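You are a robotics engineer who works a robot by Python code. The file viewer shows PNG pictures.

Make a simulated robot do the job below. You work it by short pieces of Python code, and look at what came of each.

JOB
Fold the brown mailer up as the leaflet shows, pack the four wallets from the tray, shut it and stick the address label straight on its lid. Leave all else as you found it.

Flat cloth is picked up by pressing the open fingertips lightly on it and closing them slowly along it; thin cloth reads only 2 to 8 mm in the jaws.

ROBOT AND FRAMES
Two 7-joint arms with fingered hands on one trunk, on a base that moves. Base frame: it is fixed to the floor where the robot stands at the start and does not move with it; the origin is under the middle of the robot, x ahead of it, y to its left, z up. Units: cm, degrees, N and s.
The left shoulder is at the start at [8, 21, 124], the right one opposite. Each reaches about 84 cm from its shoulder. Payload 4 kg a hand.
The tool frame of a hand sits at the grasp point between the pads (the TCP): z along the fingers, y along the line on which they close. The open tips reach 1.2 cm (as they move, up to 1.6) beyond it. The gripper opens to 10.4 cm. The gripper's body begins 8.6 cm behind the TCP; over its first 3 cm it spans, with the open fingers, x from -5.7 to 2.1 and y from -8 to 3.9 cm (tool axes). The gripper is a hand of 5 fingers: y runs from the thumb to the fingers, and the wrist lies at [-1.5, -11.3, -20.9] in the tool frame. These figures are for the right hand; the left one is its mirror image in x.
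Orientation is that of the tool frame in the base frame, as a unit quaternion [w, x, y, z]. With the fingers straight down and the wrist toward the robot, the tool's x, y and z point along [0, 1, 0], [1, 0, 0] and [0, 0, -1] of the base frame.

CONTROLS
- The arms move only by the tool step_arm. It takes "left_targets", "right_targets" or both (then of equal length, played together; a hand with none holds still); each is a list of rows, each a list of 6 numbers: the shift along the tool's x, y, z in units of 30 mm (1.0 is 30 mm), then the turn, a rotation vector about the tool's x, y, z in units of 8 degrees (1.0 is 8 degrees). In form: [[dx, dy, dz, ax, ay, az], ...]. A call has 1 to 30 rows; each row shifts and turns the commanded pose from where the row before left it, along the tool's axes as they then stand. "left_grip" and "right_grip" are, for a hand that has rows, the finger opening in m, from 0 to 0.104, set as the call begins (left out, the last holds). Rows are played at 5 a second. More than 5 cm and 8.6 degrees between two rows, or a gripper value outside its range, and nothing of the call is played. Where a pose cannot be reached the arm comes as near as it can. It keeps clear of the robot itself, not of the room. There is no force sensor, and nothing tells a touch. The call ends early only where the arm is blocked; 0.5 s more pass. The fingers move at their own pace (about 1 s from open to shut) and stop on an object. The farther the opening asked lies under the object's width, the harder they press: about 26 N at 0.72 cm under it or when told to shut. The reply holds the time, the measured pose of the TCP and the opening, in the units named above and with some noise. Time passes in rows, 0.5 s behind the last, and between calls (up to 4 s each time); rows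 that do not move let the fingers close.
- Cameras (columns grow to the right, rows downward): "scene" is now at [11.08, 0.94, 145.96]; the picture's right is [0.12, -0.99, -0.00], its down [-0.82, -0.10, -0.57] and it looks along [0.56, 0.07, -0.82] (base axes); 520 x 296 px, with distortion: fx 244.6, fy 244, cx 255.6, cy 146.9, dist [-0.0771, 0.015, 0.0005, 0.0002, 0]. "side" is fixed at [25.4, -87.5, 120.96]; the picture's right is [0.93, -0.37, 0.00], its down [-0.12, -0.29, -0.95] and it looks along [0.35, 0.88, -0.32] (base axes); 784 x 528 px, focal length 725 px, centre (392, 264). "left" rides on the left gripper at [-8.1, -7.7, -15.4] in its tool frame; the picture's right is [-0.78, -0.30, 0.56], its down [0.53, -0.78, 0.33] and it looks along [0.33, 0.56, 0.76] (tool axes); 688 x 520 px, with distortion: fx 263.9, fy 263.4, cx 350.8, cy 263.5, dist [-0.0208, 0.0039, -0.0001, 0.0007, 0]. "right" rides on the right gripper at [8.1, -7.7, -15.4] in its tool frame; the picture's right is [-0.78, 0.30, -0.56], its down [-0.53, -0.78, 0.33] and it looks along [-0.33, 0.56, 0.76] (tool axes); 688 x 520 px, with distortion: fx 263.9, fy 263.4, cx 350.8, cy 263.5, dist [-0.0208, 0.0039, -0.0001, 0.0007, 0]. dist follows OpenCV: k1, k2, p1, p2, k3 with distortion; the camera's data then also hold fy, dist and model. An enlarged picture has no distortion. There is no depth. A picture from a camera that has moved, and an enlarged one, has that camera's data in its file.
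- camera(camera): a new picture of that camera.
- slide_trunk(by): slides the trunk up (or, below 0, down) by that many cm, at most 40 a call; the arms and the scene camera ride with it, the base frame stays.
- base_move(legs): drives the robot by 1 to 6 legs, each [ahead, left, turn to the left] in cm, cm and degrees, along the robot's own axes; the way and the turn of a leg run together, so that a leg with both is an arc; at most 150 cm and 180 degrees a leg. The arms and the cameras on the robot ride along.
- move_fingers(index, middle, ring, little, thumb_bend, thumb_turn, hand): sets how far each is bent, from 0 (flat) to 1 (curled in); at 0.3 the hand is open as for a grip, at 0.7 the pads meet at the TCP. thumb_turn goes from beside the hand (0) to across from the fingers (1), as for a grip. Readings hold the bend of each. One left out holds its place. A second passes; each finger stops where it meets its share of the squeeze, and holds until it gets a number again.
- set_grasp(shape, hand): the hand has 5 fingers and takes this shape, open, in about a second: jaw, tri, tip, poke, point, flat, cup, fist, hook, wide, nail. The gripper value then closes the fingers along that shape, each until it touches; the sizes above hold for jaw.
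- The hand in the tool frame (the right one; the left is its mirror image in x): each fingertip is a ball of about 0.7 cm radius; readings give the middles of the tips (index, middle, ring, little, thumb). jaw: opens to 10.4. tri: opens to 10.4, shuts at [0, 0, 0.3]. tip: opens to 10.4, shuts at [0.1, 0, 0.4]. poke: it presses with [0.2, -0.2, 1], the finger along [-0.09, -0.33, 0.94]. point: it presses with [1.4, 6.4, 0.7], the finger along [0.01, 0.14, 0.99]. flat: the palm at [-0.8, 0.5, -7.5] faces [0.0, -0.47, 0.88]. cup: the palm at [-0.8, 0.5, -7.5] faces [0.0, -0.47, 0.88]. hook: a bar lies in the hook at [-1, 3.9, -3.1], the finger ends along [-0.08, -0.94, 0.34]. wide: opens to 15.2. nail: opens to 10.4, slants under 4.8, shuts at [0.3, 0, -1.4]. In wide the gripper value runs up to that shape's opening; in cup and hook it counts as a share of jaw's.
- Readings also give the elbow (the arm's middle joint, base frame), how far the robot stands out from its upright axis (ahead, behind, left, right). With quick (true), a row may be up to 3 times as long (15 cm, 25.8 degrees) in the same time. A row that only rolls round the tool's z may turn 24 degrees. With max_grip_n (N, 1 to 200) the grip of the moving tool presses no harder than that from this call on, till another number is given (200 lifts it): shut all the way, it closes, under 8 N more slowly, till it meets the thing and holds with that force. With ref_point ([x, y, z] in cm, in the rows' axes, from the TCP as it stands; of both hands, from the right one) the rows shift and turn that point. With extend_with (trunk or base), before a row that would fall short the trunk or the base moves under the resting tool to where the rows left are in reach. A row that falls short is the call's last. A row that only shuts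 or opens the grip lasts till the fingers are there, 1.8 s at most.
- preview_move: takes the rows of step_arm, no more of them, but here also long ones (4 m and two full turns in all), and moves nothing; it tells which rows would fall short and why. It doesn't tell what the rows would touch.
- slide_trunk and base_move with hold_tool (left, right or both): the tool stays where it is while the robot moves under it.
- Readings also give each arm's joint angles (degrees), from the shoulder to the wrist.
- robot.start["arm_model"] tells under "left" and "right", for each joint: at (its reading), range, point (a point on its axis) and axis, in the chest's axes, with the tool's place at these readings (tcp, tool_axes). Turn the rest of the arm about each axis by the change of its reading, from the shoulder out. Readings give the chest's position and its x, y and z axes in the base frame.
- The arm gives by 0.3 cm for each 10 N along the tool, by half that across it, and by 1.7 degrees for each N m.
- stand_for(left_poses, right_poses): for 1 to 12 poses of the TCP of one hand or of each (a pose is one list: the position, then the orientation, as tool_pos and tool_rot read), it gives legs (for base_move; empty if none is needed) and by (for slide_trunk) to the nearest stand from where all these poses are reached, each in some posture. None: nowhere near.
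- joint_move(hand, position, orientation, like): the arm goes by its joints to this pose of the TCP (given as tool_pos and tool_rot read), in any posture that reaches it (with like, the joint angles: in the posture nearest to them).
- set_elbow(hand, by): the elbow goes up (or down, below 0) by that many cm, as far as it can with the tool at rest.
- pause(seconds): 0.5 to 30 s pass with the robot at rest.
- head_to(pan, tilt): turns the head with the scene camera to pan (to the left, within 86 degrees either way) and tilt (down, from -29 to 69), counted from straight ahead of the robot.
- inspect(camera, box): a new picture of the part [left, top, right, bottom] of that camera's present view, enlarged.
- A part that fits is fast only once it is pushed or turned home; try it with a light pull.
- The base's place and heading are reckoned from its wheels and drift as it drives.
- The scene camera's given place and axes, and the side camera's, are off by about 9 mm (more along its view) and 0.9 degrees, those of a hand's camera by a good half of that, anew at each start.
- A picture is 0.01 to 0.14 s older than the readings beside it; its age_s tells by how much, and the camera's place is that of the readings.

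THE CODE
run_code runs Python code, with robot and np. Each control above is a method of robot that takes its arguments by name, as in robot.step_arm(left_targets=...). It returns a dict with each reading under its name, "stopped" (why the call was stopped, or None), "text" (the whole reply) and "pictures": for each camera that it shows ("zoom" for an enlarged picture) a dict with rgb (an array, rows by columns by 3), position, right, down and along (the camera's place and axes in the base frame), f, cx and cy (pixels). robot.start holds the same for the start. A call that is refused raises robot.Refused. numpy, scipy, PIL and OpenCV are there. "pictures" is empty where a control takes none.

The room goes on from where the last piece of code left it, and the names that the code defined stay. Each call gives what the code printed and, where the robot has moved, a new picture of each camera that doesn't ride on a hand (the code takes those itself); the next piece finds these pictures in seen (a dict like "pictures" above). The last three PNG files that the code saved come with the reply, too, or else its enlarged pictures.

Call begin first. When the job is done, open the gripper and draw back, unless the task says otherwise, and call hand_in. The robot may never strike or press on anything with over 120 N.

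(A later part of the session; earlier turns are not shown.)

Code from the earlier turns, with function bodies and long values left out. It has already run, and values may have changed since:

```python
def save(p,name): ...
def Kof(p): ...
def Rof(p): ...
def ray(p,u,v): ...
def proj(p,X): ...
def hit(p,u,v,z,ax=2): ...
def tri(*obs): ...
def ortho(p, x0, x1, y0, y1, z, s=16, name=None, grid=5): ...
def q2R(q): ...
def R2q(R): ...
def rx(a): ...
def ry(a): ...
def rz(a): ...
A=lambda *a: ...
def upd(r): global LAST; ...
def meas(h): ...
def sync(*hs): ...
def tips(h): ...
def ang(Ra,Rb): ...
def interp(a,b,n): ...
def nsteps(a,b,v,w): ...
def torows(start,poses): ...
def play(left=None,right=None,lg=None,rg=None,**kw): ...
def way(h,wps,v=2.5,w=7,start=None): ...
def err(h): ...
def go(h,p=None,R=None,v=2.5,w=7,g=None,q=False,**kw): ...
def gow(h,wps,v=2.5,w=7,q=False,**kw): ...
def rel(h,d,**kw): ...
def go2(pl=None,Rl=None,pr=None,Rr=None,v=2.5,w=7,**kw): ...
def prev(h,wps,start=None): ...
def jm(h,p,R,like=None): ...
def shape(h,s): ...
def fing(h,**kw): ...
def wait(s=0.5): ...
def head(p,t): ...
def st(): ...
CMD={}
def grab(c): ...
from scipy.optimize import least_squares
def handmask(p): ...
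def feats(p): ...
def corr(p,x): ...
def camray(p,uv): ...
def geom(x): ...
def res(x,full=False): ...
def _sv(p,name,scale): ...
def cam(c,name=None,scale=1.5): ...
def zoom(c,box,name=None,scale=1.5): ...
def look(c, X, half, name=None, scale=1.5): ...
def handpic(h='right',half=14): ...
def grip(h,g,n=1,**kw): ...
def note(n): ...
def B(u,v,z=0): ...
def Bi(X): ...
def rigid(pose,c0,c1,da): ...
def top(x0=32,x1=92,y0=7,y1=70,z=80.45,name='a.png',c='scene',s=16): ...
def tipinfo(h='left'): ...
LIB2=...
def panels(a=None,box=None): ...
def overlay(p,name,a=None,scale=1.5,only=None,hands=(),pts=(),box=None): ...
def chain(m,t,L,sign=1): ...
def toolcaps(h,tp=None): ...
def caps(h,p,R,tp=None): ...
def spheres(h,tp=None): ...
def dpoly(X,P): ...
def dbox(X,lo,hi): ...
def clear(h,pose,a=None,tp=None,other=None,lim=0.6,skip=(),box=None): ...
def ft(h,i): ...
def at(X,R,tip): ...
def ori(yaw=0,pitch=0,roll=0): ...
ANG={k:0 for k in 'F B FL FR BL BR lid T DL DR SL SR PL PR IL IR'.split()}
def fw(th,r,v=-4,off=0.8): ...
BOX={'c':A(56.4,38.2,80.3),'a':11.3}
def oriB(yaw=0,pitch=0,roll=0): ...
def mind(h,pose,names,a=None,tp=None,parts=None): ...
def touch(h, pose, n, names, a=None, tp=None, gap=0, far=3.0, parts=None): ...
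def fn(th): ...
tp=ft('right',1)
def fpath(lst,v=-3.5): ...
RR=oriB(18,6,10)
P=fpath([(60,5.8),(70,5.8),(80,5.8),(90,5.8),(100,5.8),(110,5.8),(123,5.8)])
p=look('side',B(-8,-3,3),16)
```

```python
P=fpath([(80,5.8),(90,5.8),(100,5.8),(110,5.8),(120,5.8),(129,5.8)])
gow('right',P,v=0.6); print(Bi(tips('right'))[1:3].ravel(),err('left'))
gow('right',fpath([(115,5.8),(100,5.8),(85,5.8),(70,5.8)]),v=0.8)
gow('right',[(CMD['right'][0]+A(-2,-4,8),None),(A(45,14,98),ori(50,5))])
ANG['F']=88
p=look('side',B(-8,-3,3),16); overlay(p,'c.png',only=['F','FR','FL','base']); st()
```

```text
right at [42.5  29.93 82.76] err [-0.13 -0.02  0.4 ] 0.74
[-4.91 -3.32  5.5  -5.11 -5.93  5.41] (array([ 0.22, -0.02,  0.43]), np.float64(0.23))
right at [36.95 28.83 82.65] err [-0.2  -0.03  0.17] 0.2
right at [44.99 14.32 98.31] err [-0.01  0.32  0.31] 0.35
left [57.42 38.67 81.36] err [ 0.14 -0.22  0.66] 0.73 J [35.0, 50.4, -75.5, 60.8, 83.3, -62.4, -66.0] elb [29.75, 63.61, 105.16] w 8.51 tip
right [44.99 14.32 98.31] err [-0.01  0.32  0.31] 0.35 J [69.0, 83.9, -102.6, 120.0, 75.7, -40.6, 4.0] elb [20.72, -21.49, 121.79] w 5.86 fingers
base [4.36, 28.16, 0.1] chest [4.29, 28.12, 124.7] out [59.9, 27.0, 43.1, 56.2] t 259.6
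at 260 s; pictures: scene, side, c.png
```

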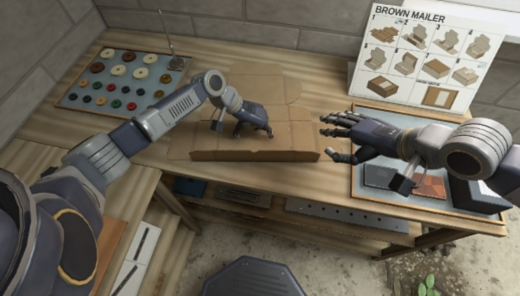

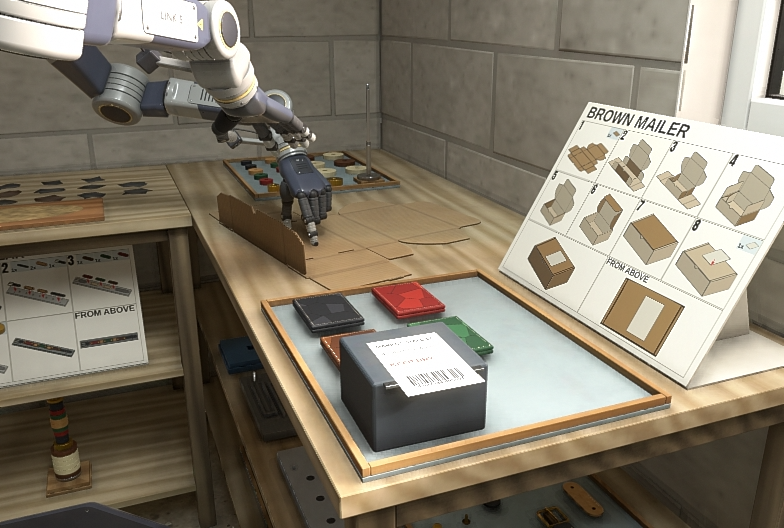

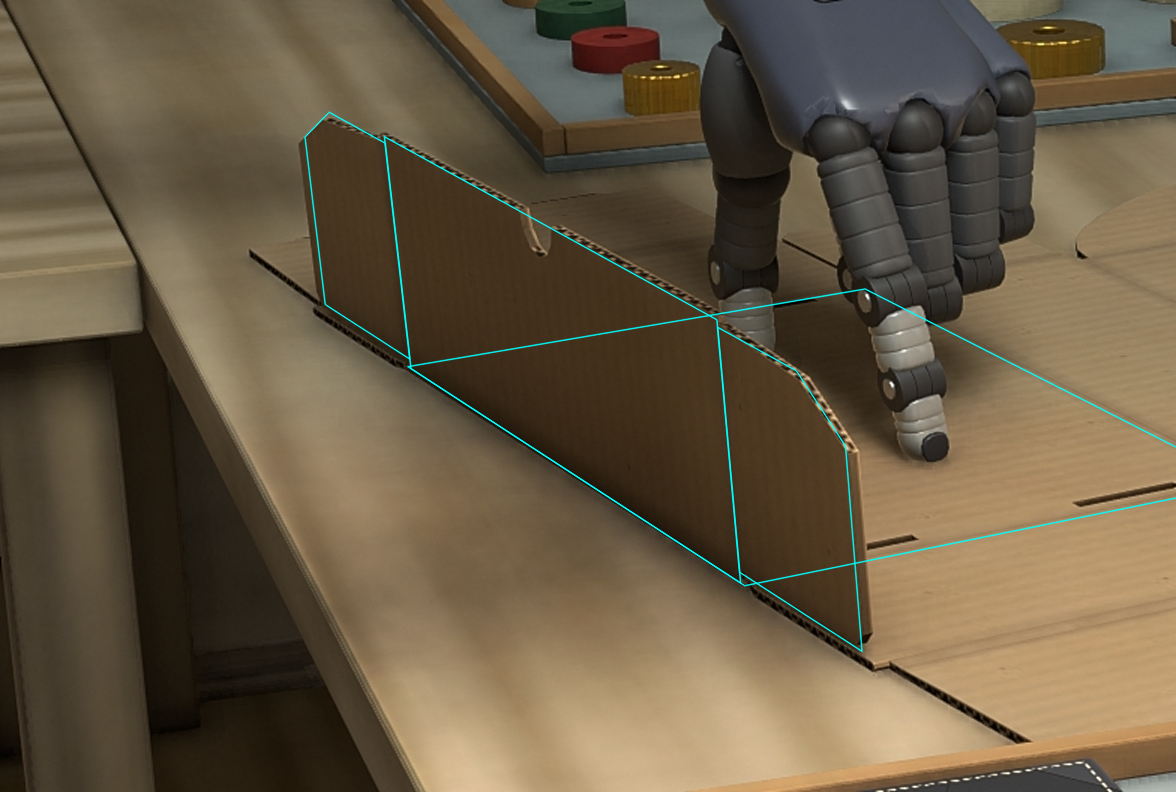

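```python
rel('left',[0,0,3],v=1,q=True); rel('left',[0,0,8],q=True)
shape('left','jaw'); grip('left',4.5,2)
RL=oriB(0)
W=[(B(-7.8,0.5,12),RL),(B(-7.8,0.5,4.4),RL)]
print(prev('left',W).split('\n')[0]); print(clear('left',W[1],other=CMD['right']))
gow('left',W[:1]); gow('left',W[1:],v=1.2)
grip('left',0,3,max_grip_n=10); wait(0.5); print(LAST['left_grip_width'],LAST['left_fingertips'])
look('side',B(-6,0,5),16,'a.png')
c0=B(-7.8,0.5,0); p,R=rigid(CMD['left'],c0,A(44.3,39.3,80.3),-9.3)
gow('left',[(CMD['left'][0]+A(0,0,3),None),(p+A(0,0,7),R)],v=0.7,w=2)
look('side',B(8,0,3),30,'b.png');
```

```text
every row is in reach

left at [48.46 37.03 92.32] err [-0.19 -0.13  0.02] 0.29
left at [48.5  37.05 84.69] err [-0.15 -0.11 -0.01] 0.16
0.02 [[-0.52, 0.67, 0.46], [1.1, 0.74, 0.42], [2.68, 0.49, 0.09], [4.29, 0.38, -1.17], [-0.04, -0.57, 0.3]]
left at [44.25 39.08 91.6 ] err [-0.05 -0.22 -0.1 ] 0.38
at 279 s; pictures: scene, side, a.png, b.png
```

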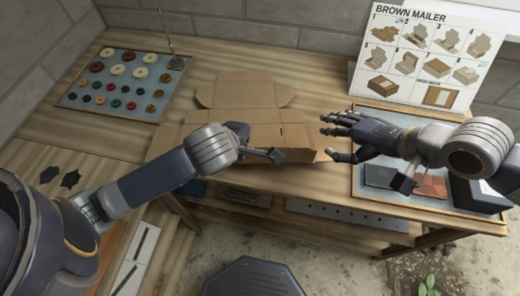

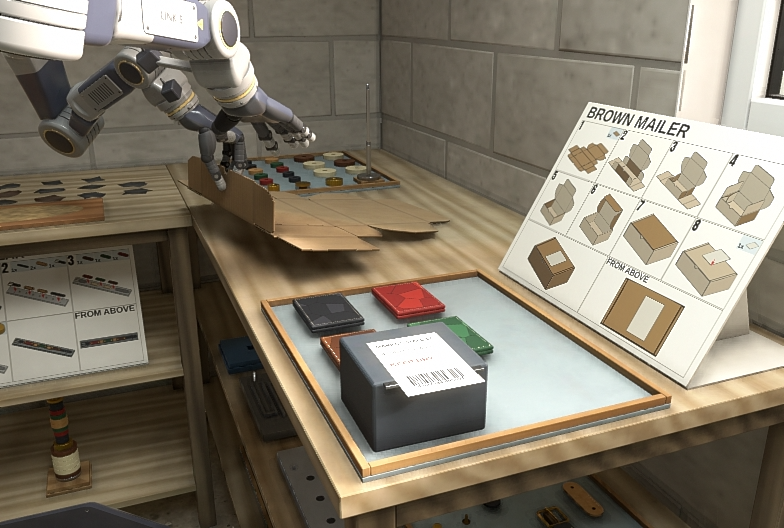

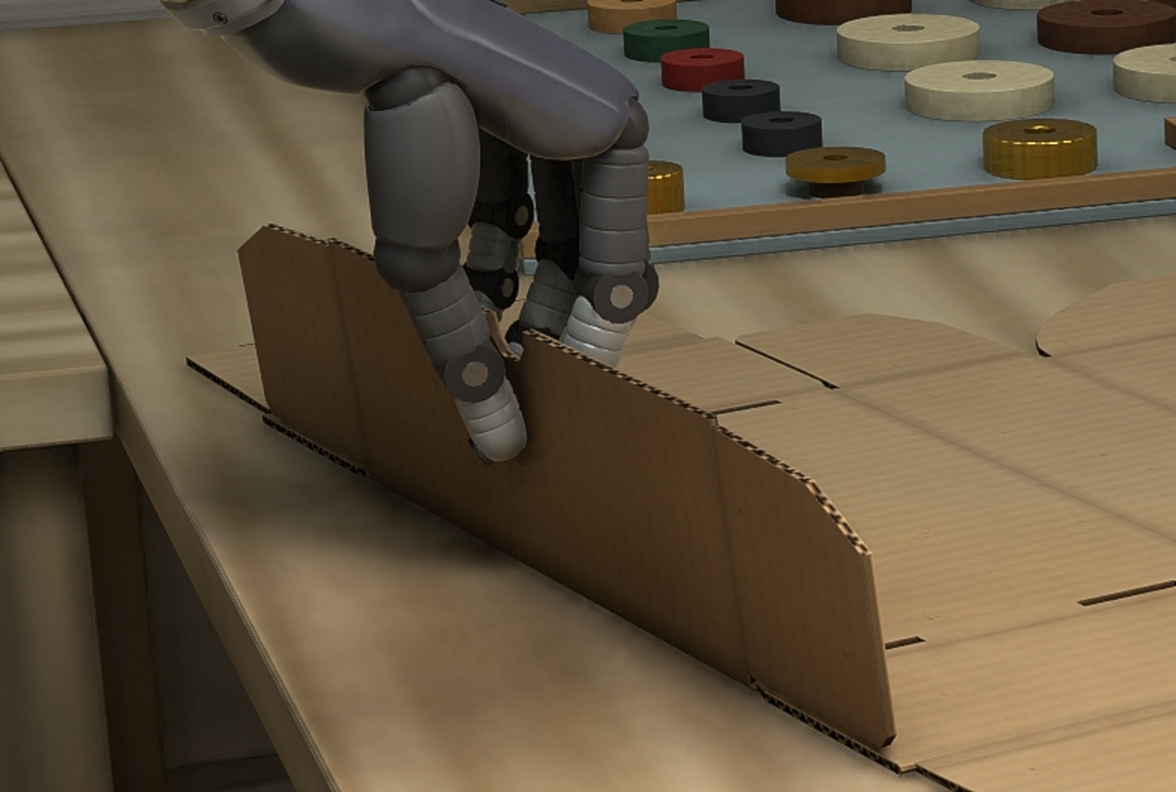

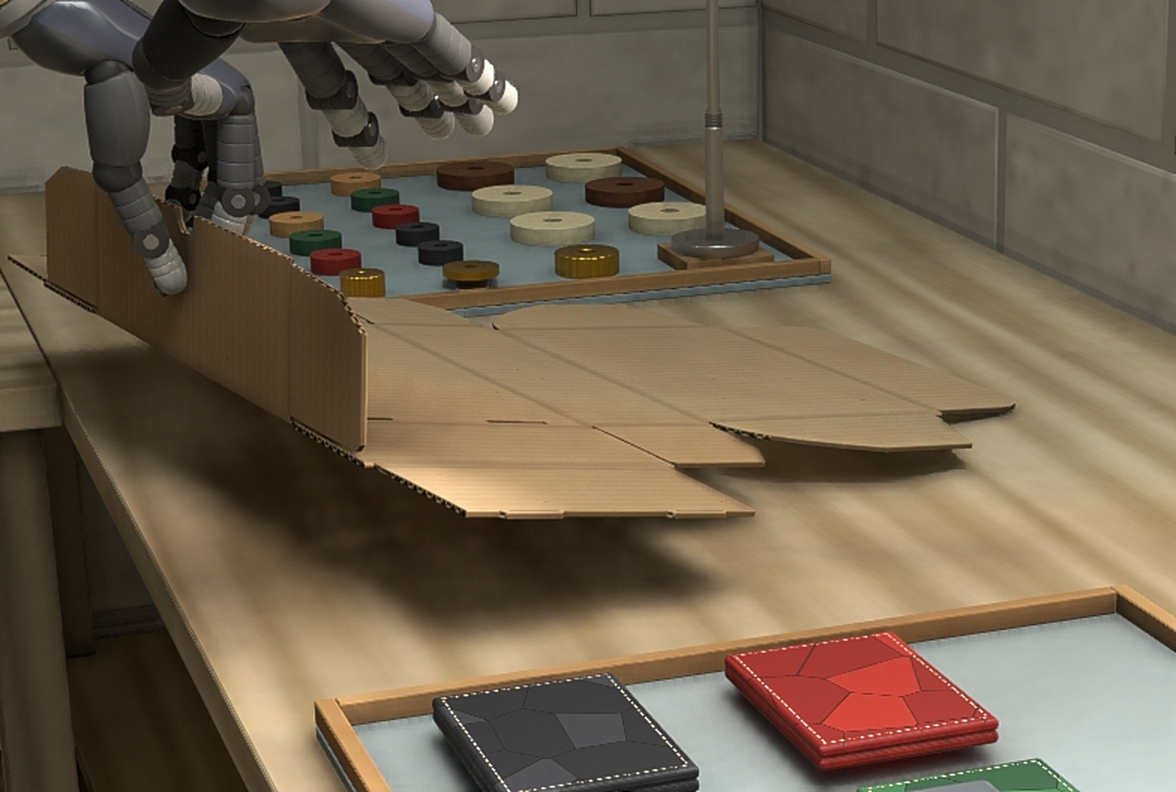

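```python
src=LIB2.replace("@R.T)@rz(bx['a']).T","@R.T)@(rz(bx['a'])@ry(bx.get('p',0))@rx(bx.get('r',0))).T")
LIB2=src; exec(LIB2,globals())
def fit(obs,free,box=None,a=None,show=True):
    # obs: (picture, panel, vertex, u, v, scale)
    bx0=dict(box or BOX); a0=dict(ANG,**(a or {}))
    def unpack(x):
        bx=dict(bx0); bx['c']=bx0['c'].copy(); aa=dict(a0)
        for k,v in zip(free,x):
            if k in('x','y','z'): bx['c']['xyz'.index(k)]+=v
            elif k in('a','p','r'): bx[k]=bx0.get(k,0)+v
            else: aa[k]=a0[k]+v
        return bx,aa
    def rs(x):
        bx,aa=unpack(x); pn=panels(aa,bx); out=[]
        for p,n,i,u,v,s in obs:
            o,d=ray(p,(u+0.5)/s-0.5,(v+0.5)/s-0.5); w=pn[n][i]-o; out+=list(w-d*(w@d))
        return np.r_[out,np.array(x)*0.002]
    so=least_squares(rs,np.zeros(len(free))); bx,aa=unpack(so.x)
    if show: print('fit',bx,{k:round(aa[k],1) for k in free if k in aa},'res',np.linalg.norm(so.fun[:3*len(obs)].reshape(-1,3),axis=1))
    return bx,aa
BOX={'c':A(51.3,39,86),'a':2,'p':9}
ps=look('side',B(8,0,3)*[1,1,0]+[0,0,83.3],30); overlay(ps,'a.png')
pc=look('scene',[60,39,84],34); overlay(pc,'b.png',scale=2)
fing('right',index=0.1,middle=0.08,ring=0.05,little=0.0,thumb_bend=1,thumb_turn=0.25); wait(); print(LAST['right_fingertips'])
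```

```text
[[0.92, 8.51, -1.24], [-1.13, 9.62, -0.9], [-3.2, 9.23, -1.89], [-5.38, 7.84, -3.74], [3.63, 3.89, -4.53]]
at 280 s; pictures: scene, side, a.png, b.png
```

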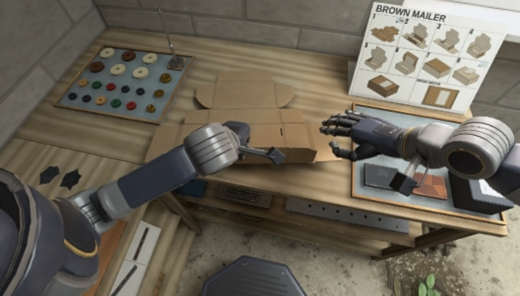

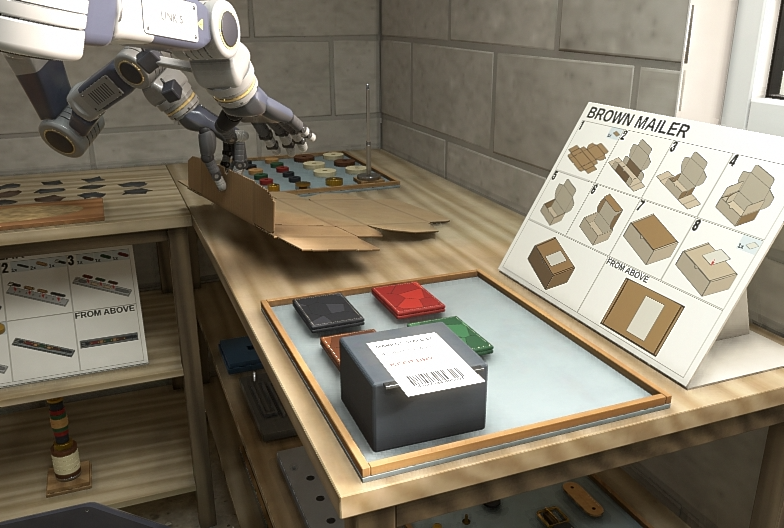

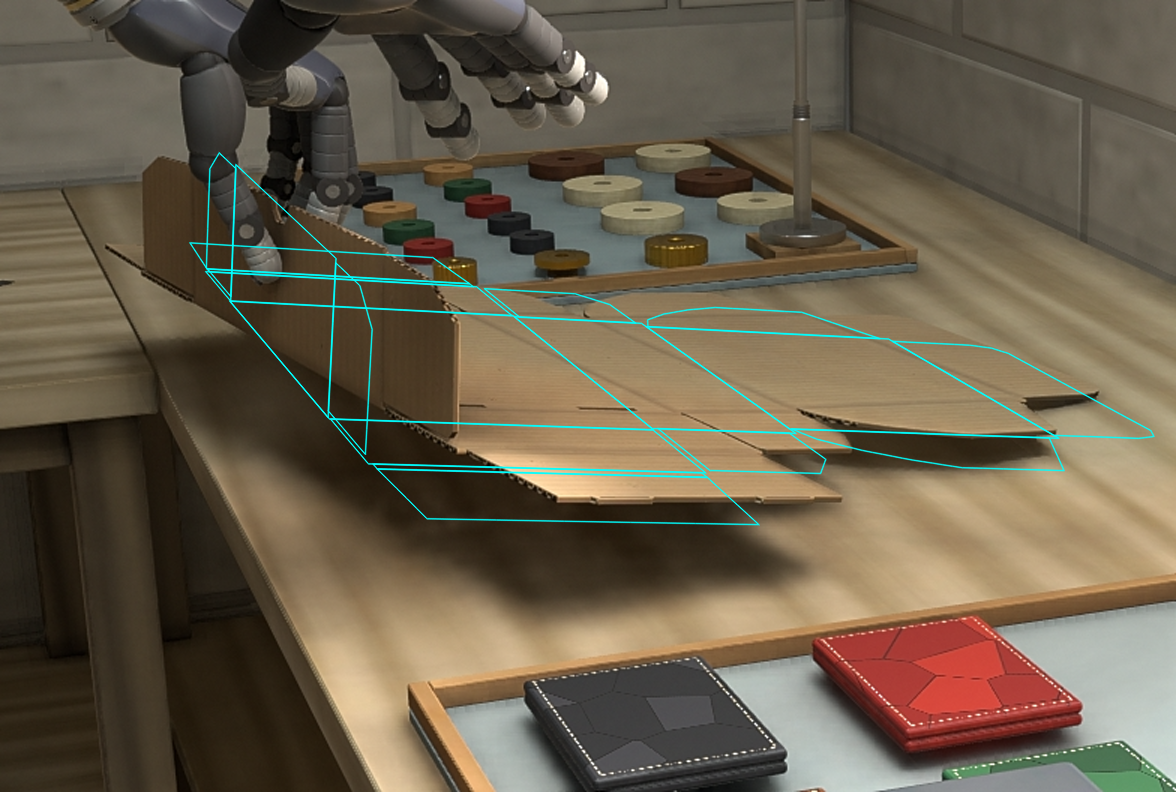

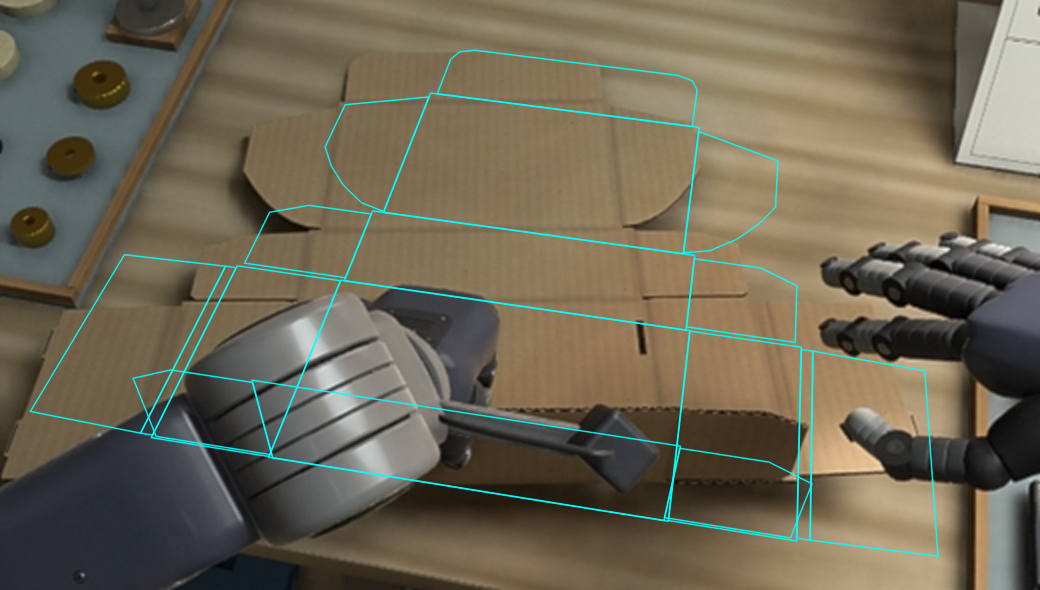

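```python
obs=[(ps,'IR',1,557,497,1.5),(ps,'IR',2,840,495,1.5),(ps,'IL',2,106,244,1.5),(ps,'DR',5,1055,430,1.5),(ps,'DR',0,800,409,1.5),(ps,'FR',2,457,318,1.5),(ps,'FR',1,456,436,1.5),
(pc,'DR',0,624,226,2),(pc,'DL',0,322,229,2),(pc,'DR',4,698,172,2),(pc,'DL',4,244,170,2),(pc,'BR',1,747,294,2),(pc,'BL',1,190,298,2),(pc,'IL',1,63,309,2)]
BOX,AA=fit(obs,['x','y','z','a','p','r','B','lid','F'])
ANG.update(B=AA['B'],lid=AA['lid'])
print(panels()['DR'])
def Bf(u,v,z): return BOX['c']*[1,1,0]+[0,0,80.3]+rz(BOX['a'])@A(u,v,z)
tp=ft('right',0)
for yaw,pit,roll,u,v in [(70,15,0,20,-14),(70,22,0,20,-14),(60,22,0,20,-14),(80,22,0,20,-14),(60,22,5,19,-13)]:
    RR=ori(yaw+11,pit,roll); d=rz(yaw+11)@A(1,0,0)
    w=at(Bf(u,v,1.0),RR,tp); w0=(w[0]-d*7,RR)
    print(yaw,pit,roll,w[0],clear('right',w,other=CMD['left']),'|',clear('right',w0)); print('    ',prev('right',[(w0[0]+A(0,0,12),RR),w0,w]).split('\n')[0][:230])
```

```text
fit {'c': array([51.53, 40.47, 85.99]), 'a': np.float64(13.034340196079802), 'p': np.float64(10.727977086371485), 'r': np.float64(0.5061485321277435)} {'B': np.float64(0.5), 'lid': np.float64(2.5), 'F': np.float64(83.5)} res [0.02 0.15 0.01 0.06 0.25 0.1  0.13 0.13 0.11 0.23 0.14 0.03 0.07 0.1 ]
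[[68.41 33.34 83.23]
 [69.39 31.72 83.13]
 [71.34 30.32 82.9 ]
 [73.6  29.31 82.62]
 [75.88 28.7  82.33]
 [81.19 29.93 81.59]
 [82.12 36.51 81.32]]
70 15 0 [73.85 23.39 77.9 ] ix2/DR:-0.8 md3/DR:-0.7 ix3/DR:-0.6 md2/DR:-0.6 rg3/DR:-0.6 md3/table:0.2 rg2/DR:0.3 | md3/table:0.2
     right hand would fall short: row 1, 2, 3 (row 1: joint 4 at its end (1 is at the shoulder); short by 1.9 cm and 2.0 degrees; no clear posture reaches the last pose from here; it does with the base 10.0 cm ahead and 0.0 to the left
70 22 0 [73.92 23.86 76.96] ix2/DR:-0.9 ix3/DR:-0.8 md3/DR:-0.8 md2/DR:-0.6 rg3/DR:-0.6 rg2/DR:0.1 ix3/table:0.3 | ix3/table:0.3
     right hand would fall short: row 1, 2, 3 (row 1: joint 4 at its end (1 is at the shoulder); short by 2.5 cm and 3.0 degrees; no clear posture reaches the last pose from here; it does with the base 10.0 cm ahead and 0.0 to the left
60 22 0 [72.63 24.02 76.96] ix2/DR:-0.9 ix3/DR:-0.7 md3/DR:-0.7 md2/DR:-0.6 rg3/DR:-0.6 rg2/DR:0.1 th2/BR:0.2 ix3/table:0.3 th3/BR:0.3 | ix3/table:0.3
     right hand would fall short: row 2, 3 (row 2: joint 4 at its end (1 is at the shoulder); short by 5.9 cm and 0.0 degrees; the last pose is in reach with the trunk moved by -10.0 cm; with extend_with the robot looks for a place fro
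80 22 0 [75.23 23.93 76.96] ix2/DR:-0.9 ix3/DR:-0.8 md3/DR:-0.8 md2/DR:-0.6 rg3/DR:-0.6 wr2/leaf:-0.3 rg2/DR:0.2 ix3/table:0.3 | wr2/leaf:-0.4 ix3/table:0.3
     right hand would fall short: row 1, 2, 3 (row 1: joint 4 at its end (1 is at the shoulder); short by 6.3 cm and 8.0 degrees; no clear posture reaches the last pose from here; it does with the base 10.0 cm ahead and 0.0 to the left
60 22 5 [71.33 24.83 76.89] md2/DR:-0.9 ix2/DR:-0.8 md3/DR:-0.8 rg3/DR:-0.8 ix3/DR:-0.6 rg2/DR:-0.4 th3/BR:-0.3 th2/BR:-0.2 md3/table:0.2 | md3/table:0.2 th1/IR:0.5 wrist/tray:1.3
     right hand would fall short: row 2, 3 (row 2: joint 4 at its end (1 is at the shoulder); short by 7.0 cm and 0.0 degrees; the last pose is in reach with the trunk moved by -15.0 cm; with extend_with the robot looks for a place fro
at 280 s; pictures: scene, side
```

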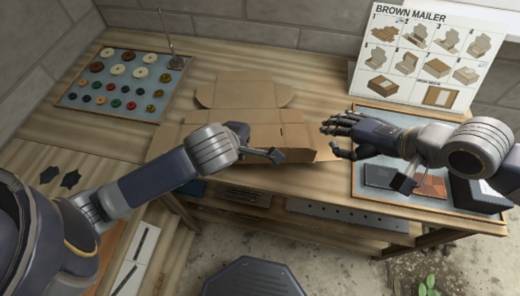

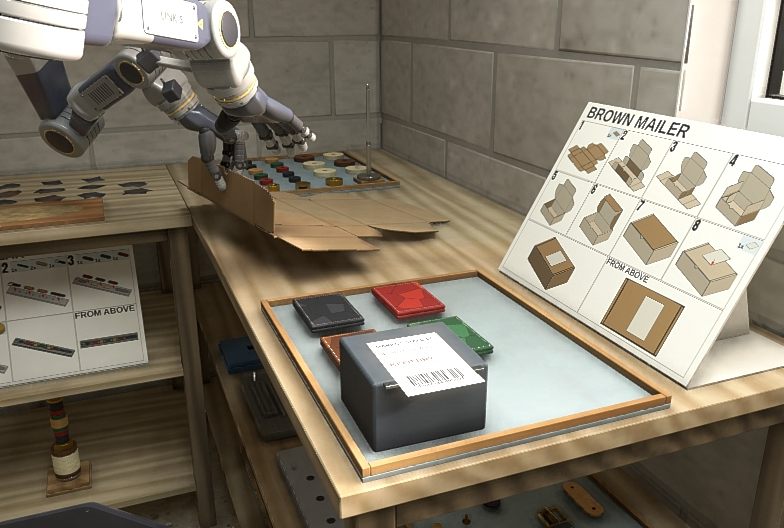

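```python
shape('right','poke'); tp=ft('right',0); print(tp)
pn=panels(); print(pn['IR'])
e=(pn['IR'][2]+pn['IR'][3])/2
RR=ori(25,0)
w=at(e+rz(13)@A(2.0,0,-0.6),RR,tp)
print(clear('right',w,other=CMD['left'])); print(prev('right',[(w[0]+A(0,0,8),RR),w]).split('\n')[0])
gow('right',[(w[0]+A(0,0,8),RR),w])
piv=A(44.3,39.3,0)
gow('right',[(rigid(w,piv,piv,-a)[0],RR) for a in (3,6,9,12,15.5)],v=0.5)
ps=look('side',[60,39,83.3],30); 
pc=look('scene',[60,39,84],34)
bx=dict(BOX); bx['c']=piv+rz(-12.5)@(BOX['c']-piv); bx['a']=0.5
overlay(ps,'a.png',box=bx); overlay(pc,'b.png',scale=2,box=bx);
```

```text
[0.24 0.62 0.49]
[[48.88 19.53 87.27]
 [50.76 12.68 87.15]
 [64.35 15.83 84.51]
 [63.05 22.81 84.52]]

every row is in reach
right at [65.19 19.34 84.41] err [-0.    0.05  0.01] 0.15
right at [59.11 14.47 84.39] err [ 0.03  0.04 -0.01] 0.15
at 290 s; pictures: scene, side, a.png, b.png
```

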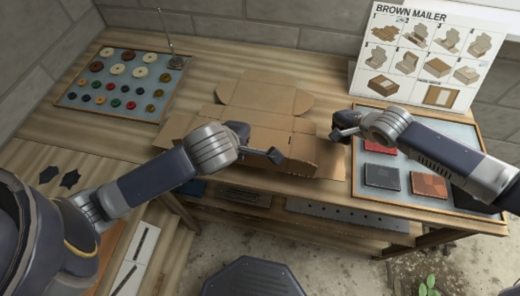

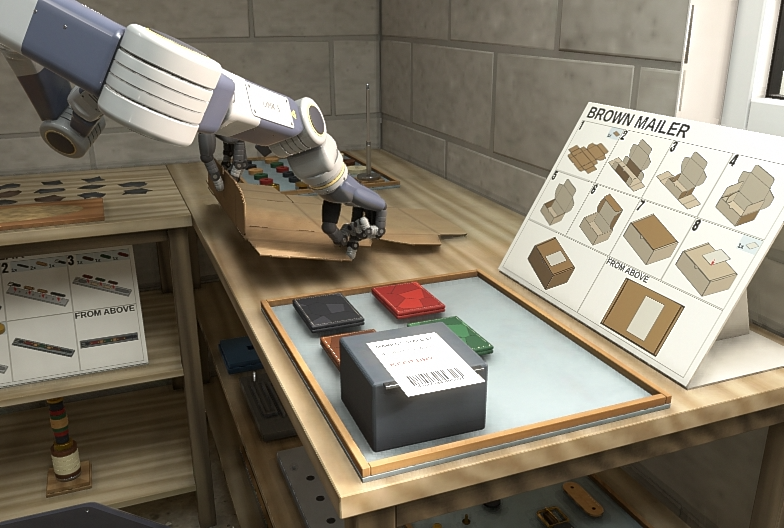

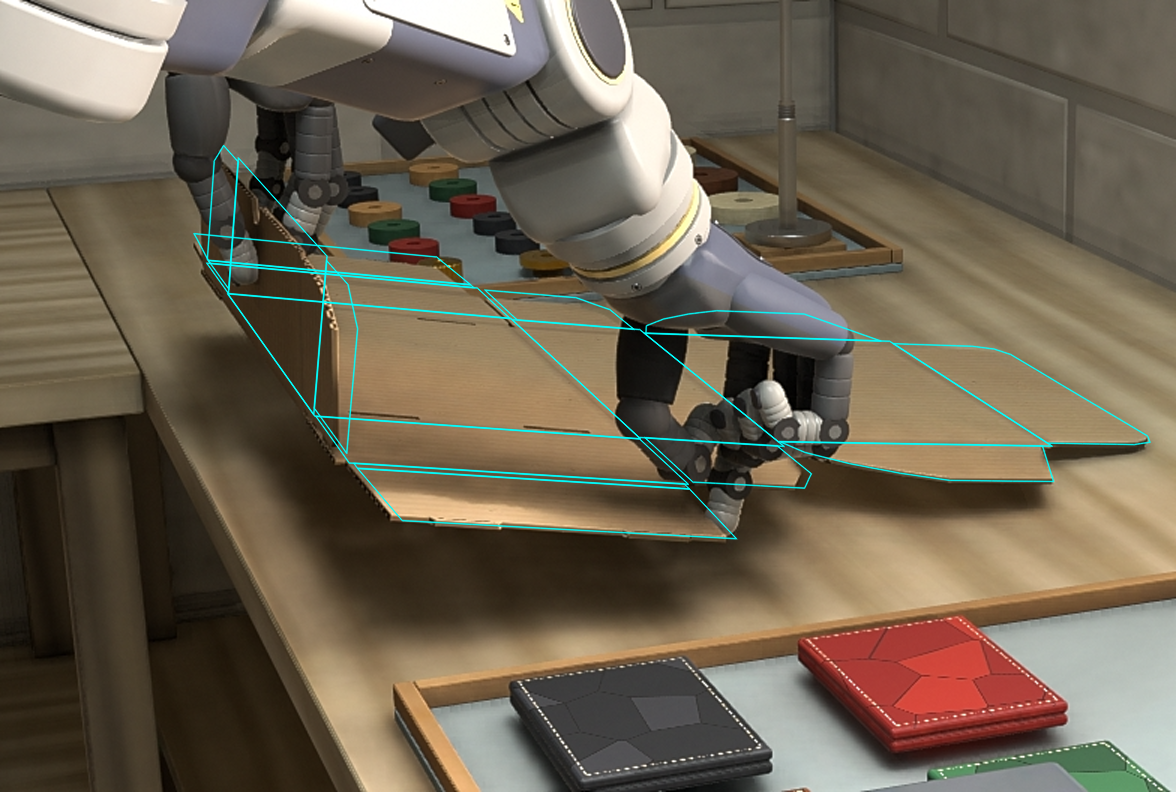

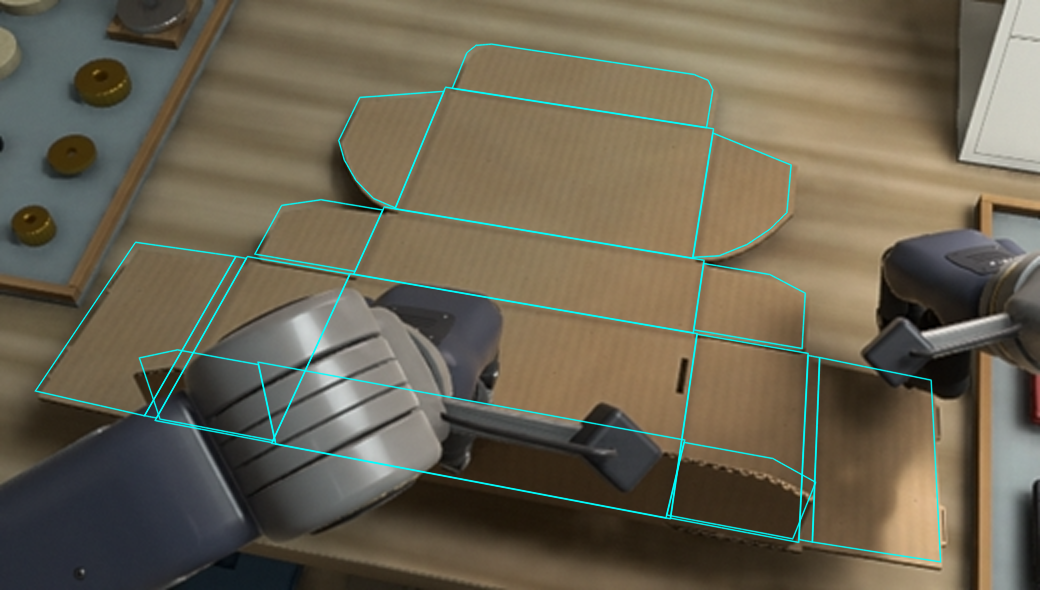

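```python
BOX=bx; BOX['c']=BOX['c']+A(-0.2,-0.1,0)
rel('right',[1.5,0,0],v=1,q=True); rel('right',[0,-4,8],q=True)
shape('right','jaw'); fing('right',index=0.1,middle=0.08,ring=0.05,little=0.0,thumb_bend=1,thumb_turn=0.25); wait(); print(LAST['right_fingertips'])
r=upd(robot.slide_trunk(by=-12,hold_tool='both')); st()
tp=ft('right',0)
for yaw,pit,roll,u,v in [(70,15,0,20,-14),(70,22,0,20,-14),(60,22,0,20,-14),(75,22,0,19.5,-13),(65,25,0,20,-13.5)]:
    RR=ori(yaw,pit,roll); d=rz(yaw)@A(1,0,0)
    w=at(Bf(u,v,0.9),RR,tp); w0=(w[0]-d*7,RR)
    print(yaw,pit,roll,w[0],clear('right',w,other=CMD['left']),'|',clear('right',w0)); print('    ',prev('right',[(w0[0]+A(0,0,10),RR),w0,w]).split('\n')[0][:230])
```

```text
[[0.87, 8.08, -0.97], [-1.12, 9.51, -0.85], [-3.16, 9.18, -1.79], [-5.29, 7.56, -3.68], [3.58, 3.97, -4.5]]
left [44.19 39.26 91.75] err [-0.11 -0.04  0.05] 0.28 J [33.2, 52.9, -67.7, 128.7, 27.6, -115.7, 60.1] elb [30.65, 63.57, 93.8] w 0.02 jaw
right [60.55 10.32 92.51] err [-0.03 -0.11  0.11] 0.15 J [50.3, 92.6, -90.3, 92.5, 79.8, -54.4, 21.4] elb [29.91, -17.53, 113.79] w 4.72 fingers
base [4.36, 28.16, 0.1] chest [4.42, 28.04, 112.51] out [67.3, 27.0, 42.8, 52.0] t 297.9
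70 15 0 [69.72 17.17 77.57] md2/DR:-0.9 md3/DR:-0.8 ix2/DR:-0.7 rg3/DR:-0.7 ix3/DR:-0.6 md3/table:-0.2 rg2/DR:-0.2 | md3/table:-0.2 th1/tray:0.4
     every row is in reach
70 22 0 [69.89 17.64 76.63] ix2/DR:-0.9 md2/DR:-0.9 ix3/DR:-0.8 md3/DR:-0.8 rg3/DR:-0.8 rg2/DR:-0.4 md3/table:-0 md1/DR:0.5 wrist/tray:1.2 | th1/tray:-1 md3/table:-0
     every row is in reach
60 22 0 [68.64 18.04 76.63] ix2/DR:-0.9 md2/DR:-0.9 ix3/DR:-0.8 md3/DR:-0.8 rg3/DR:-0.8 rg2/DR:-0.4 md3/table:-0 th2/BR:0.5 th3/BR:0.5 | th1/tray:-0.3 md3/table:-0
     every row is in reach
75 22 0 [70.02 18.52 76.63] ix2/DR:-0.9 md2/DR:-0.9 ix3/DR:-0.8 rg3/DR:-0.8 md3/DR:-0.7 rg2/DR:-0.4 md3/table:-0 lt3/DR:0.3 md1/DR:0.3 | th1/tray:-0.8 md3/table:-0
     every row is in reach
65 25 0 [69.36 18.54 76.25] ix2/DR:-0.9 md2/DR:-0.9 rg3/DR:-0.8 ix3/DR:-0.7 md3/DR:-0.7 rg2/DR:-0.5 md3/table:0 md1/DR:0.2 wrist/tray:0.2 | th1/tray:-1 md3/table:0
     every row is in reach
at 298 s; pictures: scene, side
```

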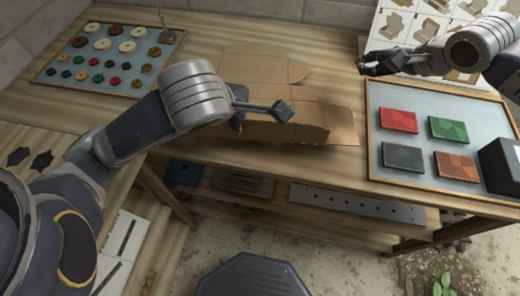

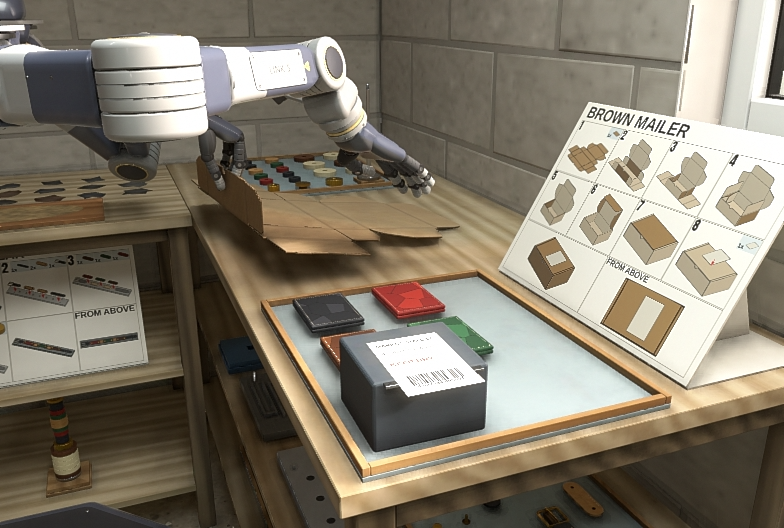

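```python
RL=ori(2,10); pl=A(44.8,39.3,95.7)
print(prev('left',[(pl,RL)]).split('\n')[0])
go('left',pl,RL,v=0.6,w=2); st()
bx=dict(BOX); bx['p']=17; bx['c']=A(51.2,38.7,88.9)
ps=look('side',[62,35,85],28); overlay(ps,'a.png',box=bx)
pc=cam('right'); overlay(pc,'b.png',box=bx);
```

```text
every row is in reach
left at [44.71 39.16 95.71] err [-0.09 -0.14  0.01] 0.28
left [44.71 39.16 95.71] err [-0.09 -0.14  0.01] 0.28 J [33.2, 61.8, -68.8, 133.9, 27.9, -115.4, 66.4] elb [33.12, 64.89, 97.59] w 0.02 jaw
right [60.49 10.47 92.36] err [-0.09  0.04 -0.04] 0.15 J [50.2, 92.7, -90.2, 92.4, 79.9, -54.6, 21.4] elb [29.69, -17.24, 113.84] w 4.72 fingers
base [4.36, 28.16, 0.1] chest [4.36, 28.04, 112.21] out [67.3, 27.0, 44.2, 52.0] t 299.8
at 300 s; pictures: scene, side, a.png, b.png
```

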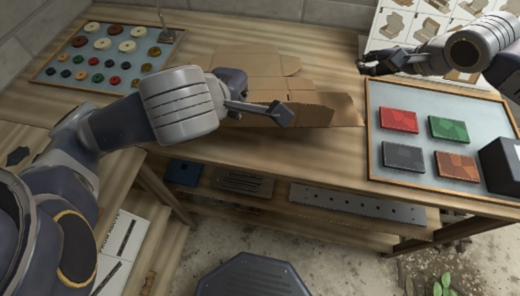

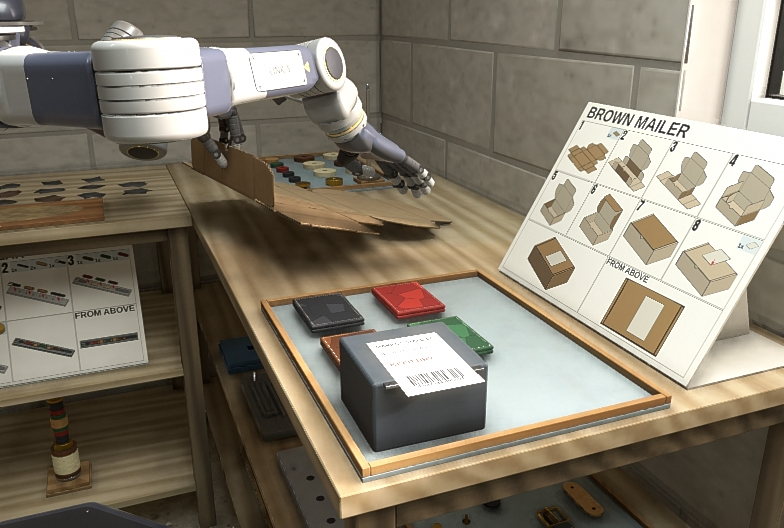

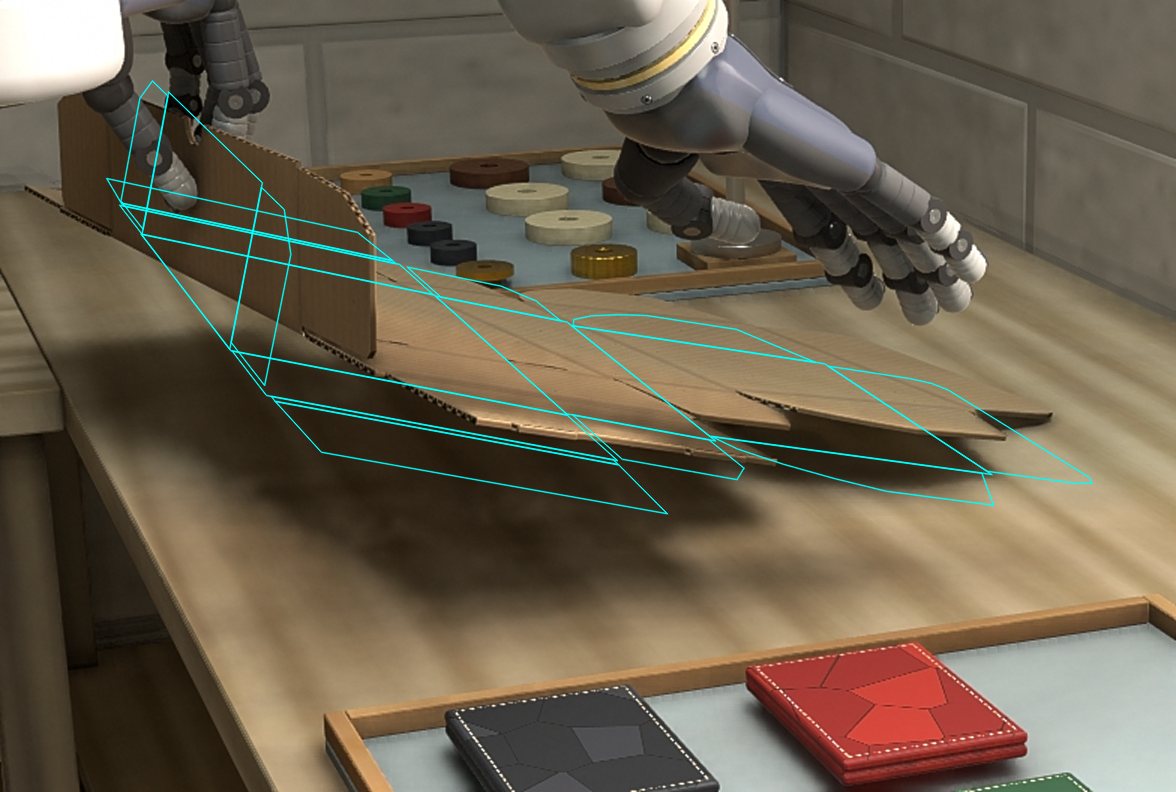

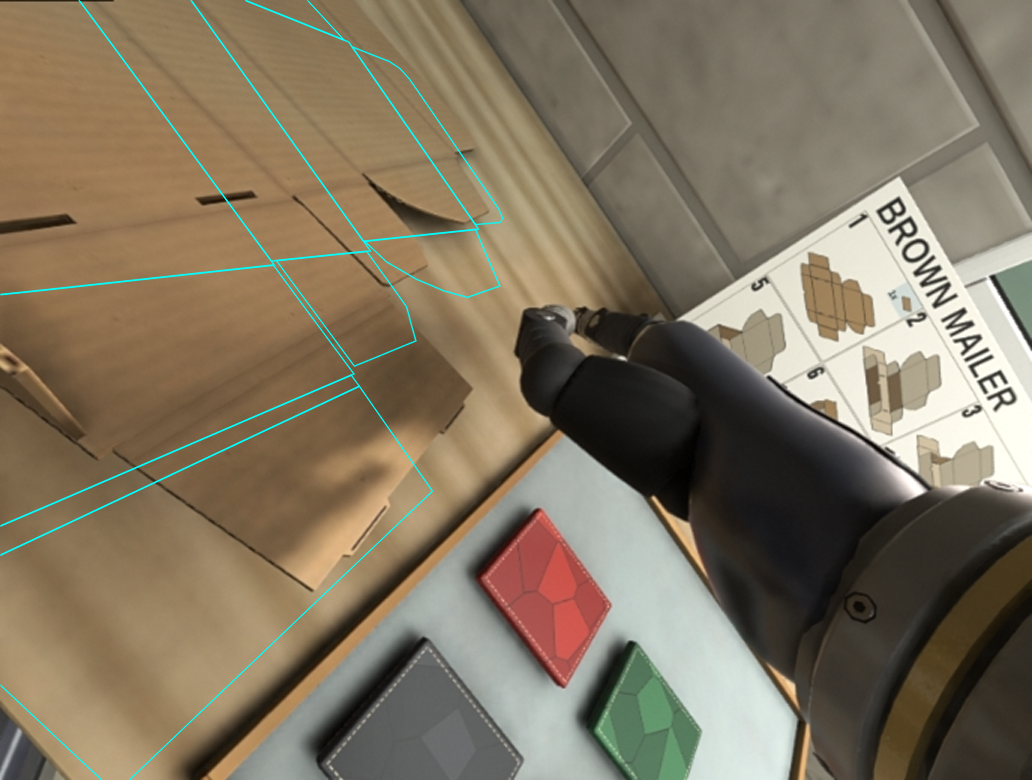

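```python
print(LAST['left_fingertips'])
go('left',pl,ori(-16,10),v=0.6,w=2); wait(1); print(LAST['left_fingertips'])
ps=look('side',[62,35,85],28); overlay(ps,'a.png',box=bx)
pc=cam('right'); overlay(pc,'b.png',box=bx);
```

```text
[[-0.62, 0.79, 0.32], [1.07, 0.58, 0.4], [2.71, 0.45, -0.03], [4.32, 0.38, -1.24], [-0.1, -0.62, 0.25]]
left at [44.7  39.2  95.68] err [-0.1  -0.1  -0.02] 0.11
[[-0.58, 0.87, 0.45], [1.03, 0.76, 0.25], [2.71, 0.54, -0.08], [4.27, 0.4, -1.21], [-0.1, -0.62, 0.25]]
at 303 s; pictures: scene, side, a.png, b.png
```

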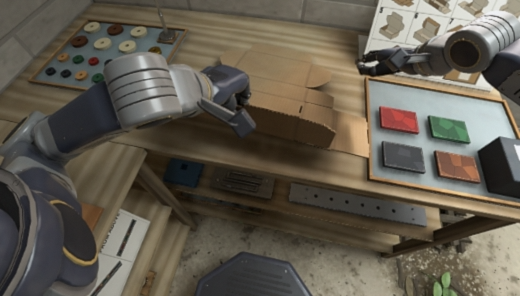

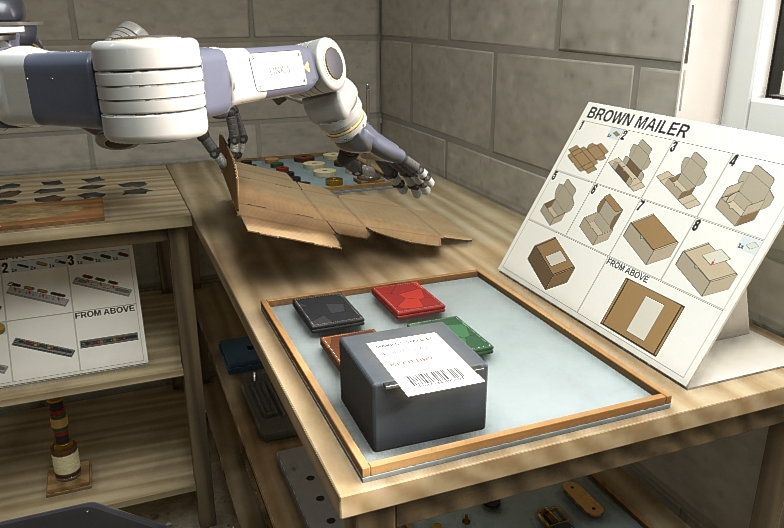

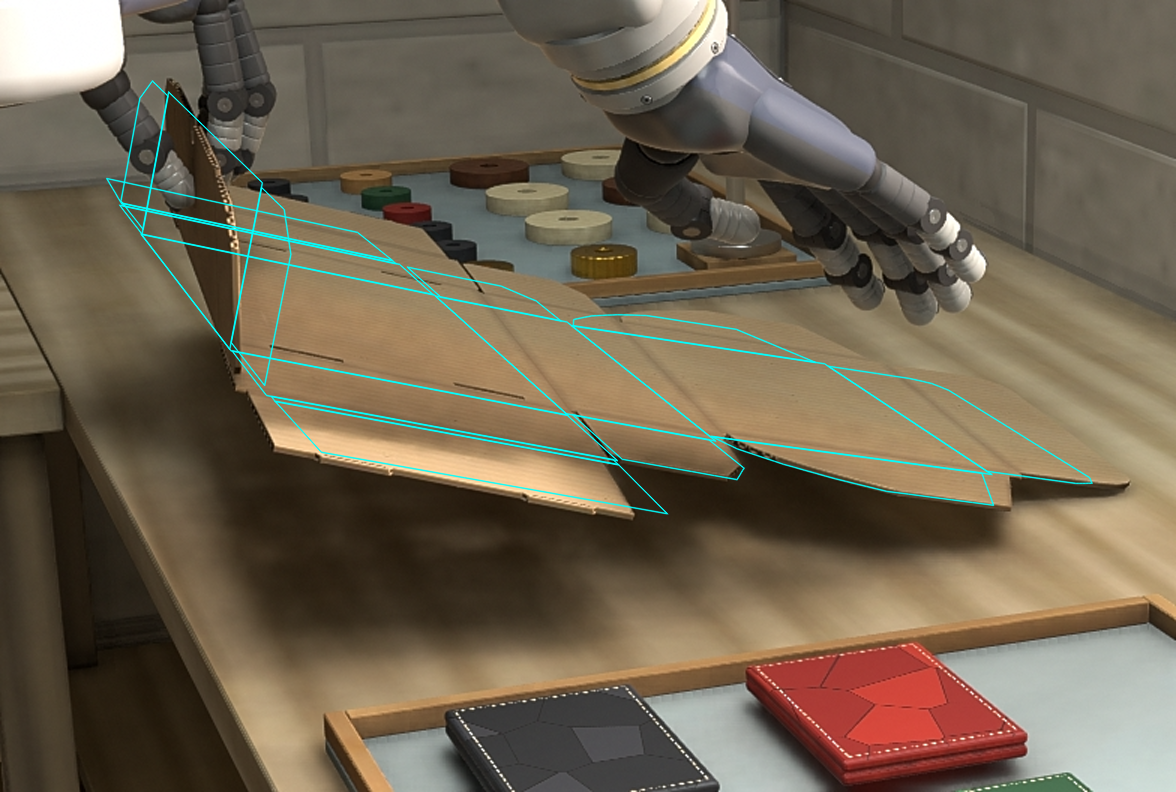

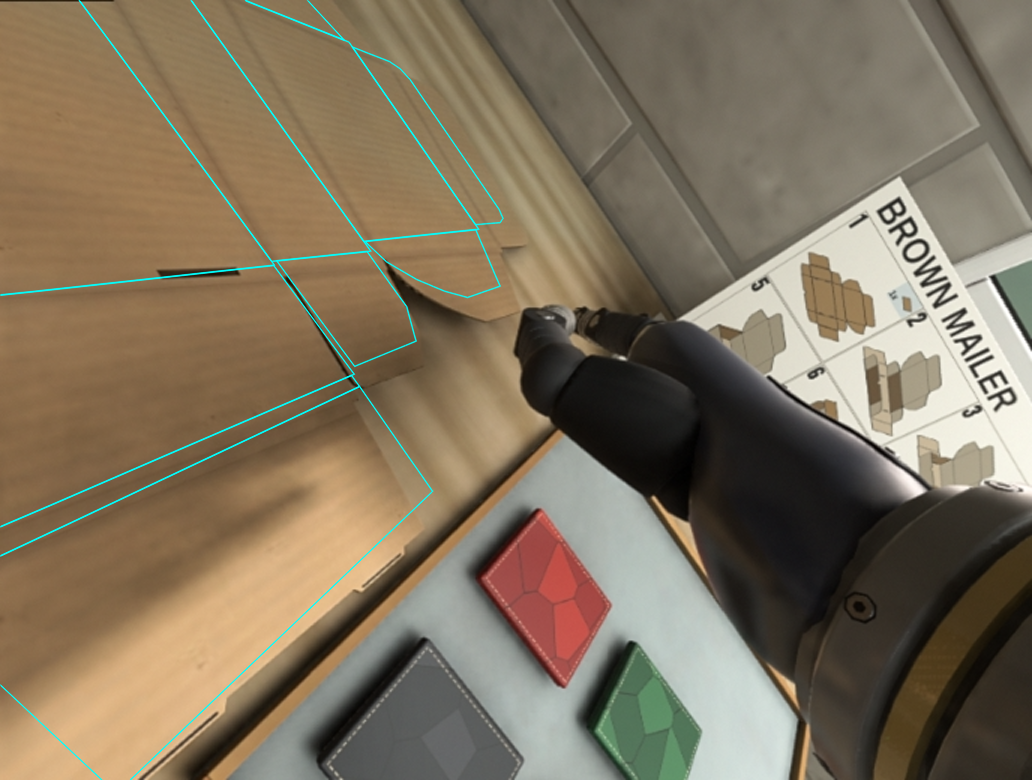

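```python
go('left',pl+A(0,0.5,0),ori(-12,10),v=0.6,w=2); wait(1)
bx['c']=A(51.2,39.2,89.3); bx['p']=17.3
ps=look('side',[62,35,85],28); overlay(ps,'a.png',box=bx)
pc=cam('right'); overlay(pc,'b.png',box=bx);
```

```text
left at [44.73 39.88 95.7 ] err [-0.07  0.08  0.  ] 0.36
at 305 s; pictures: scene, side, a.png, b.png
```

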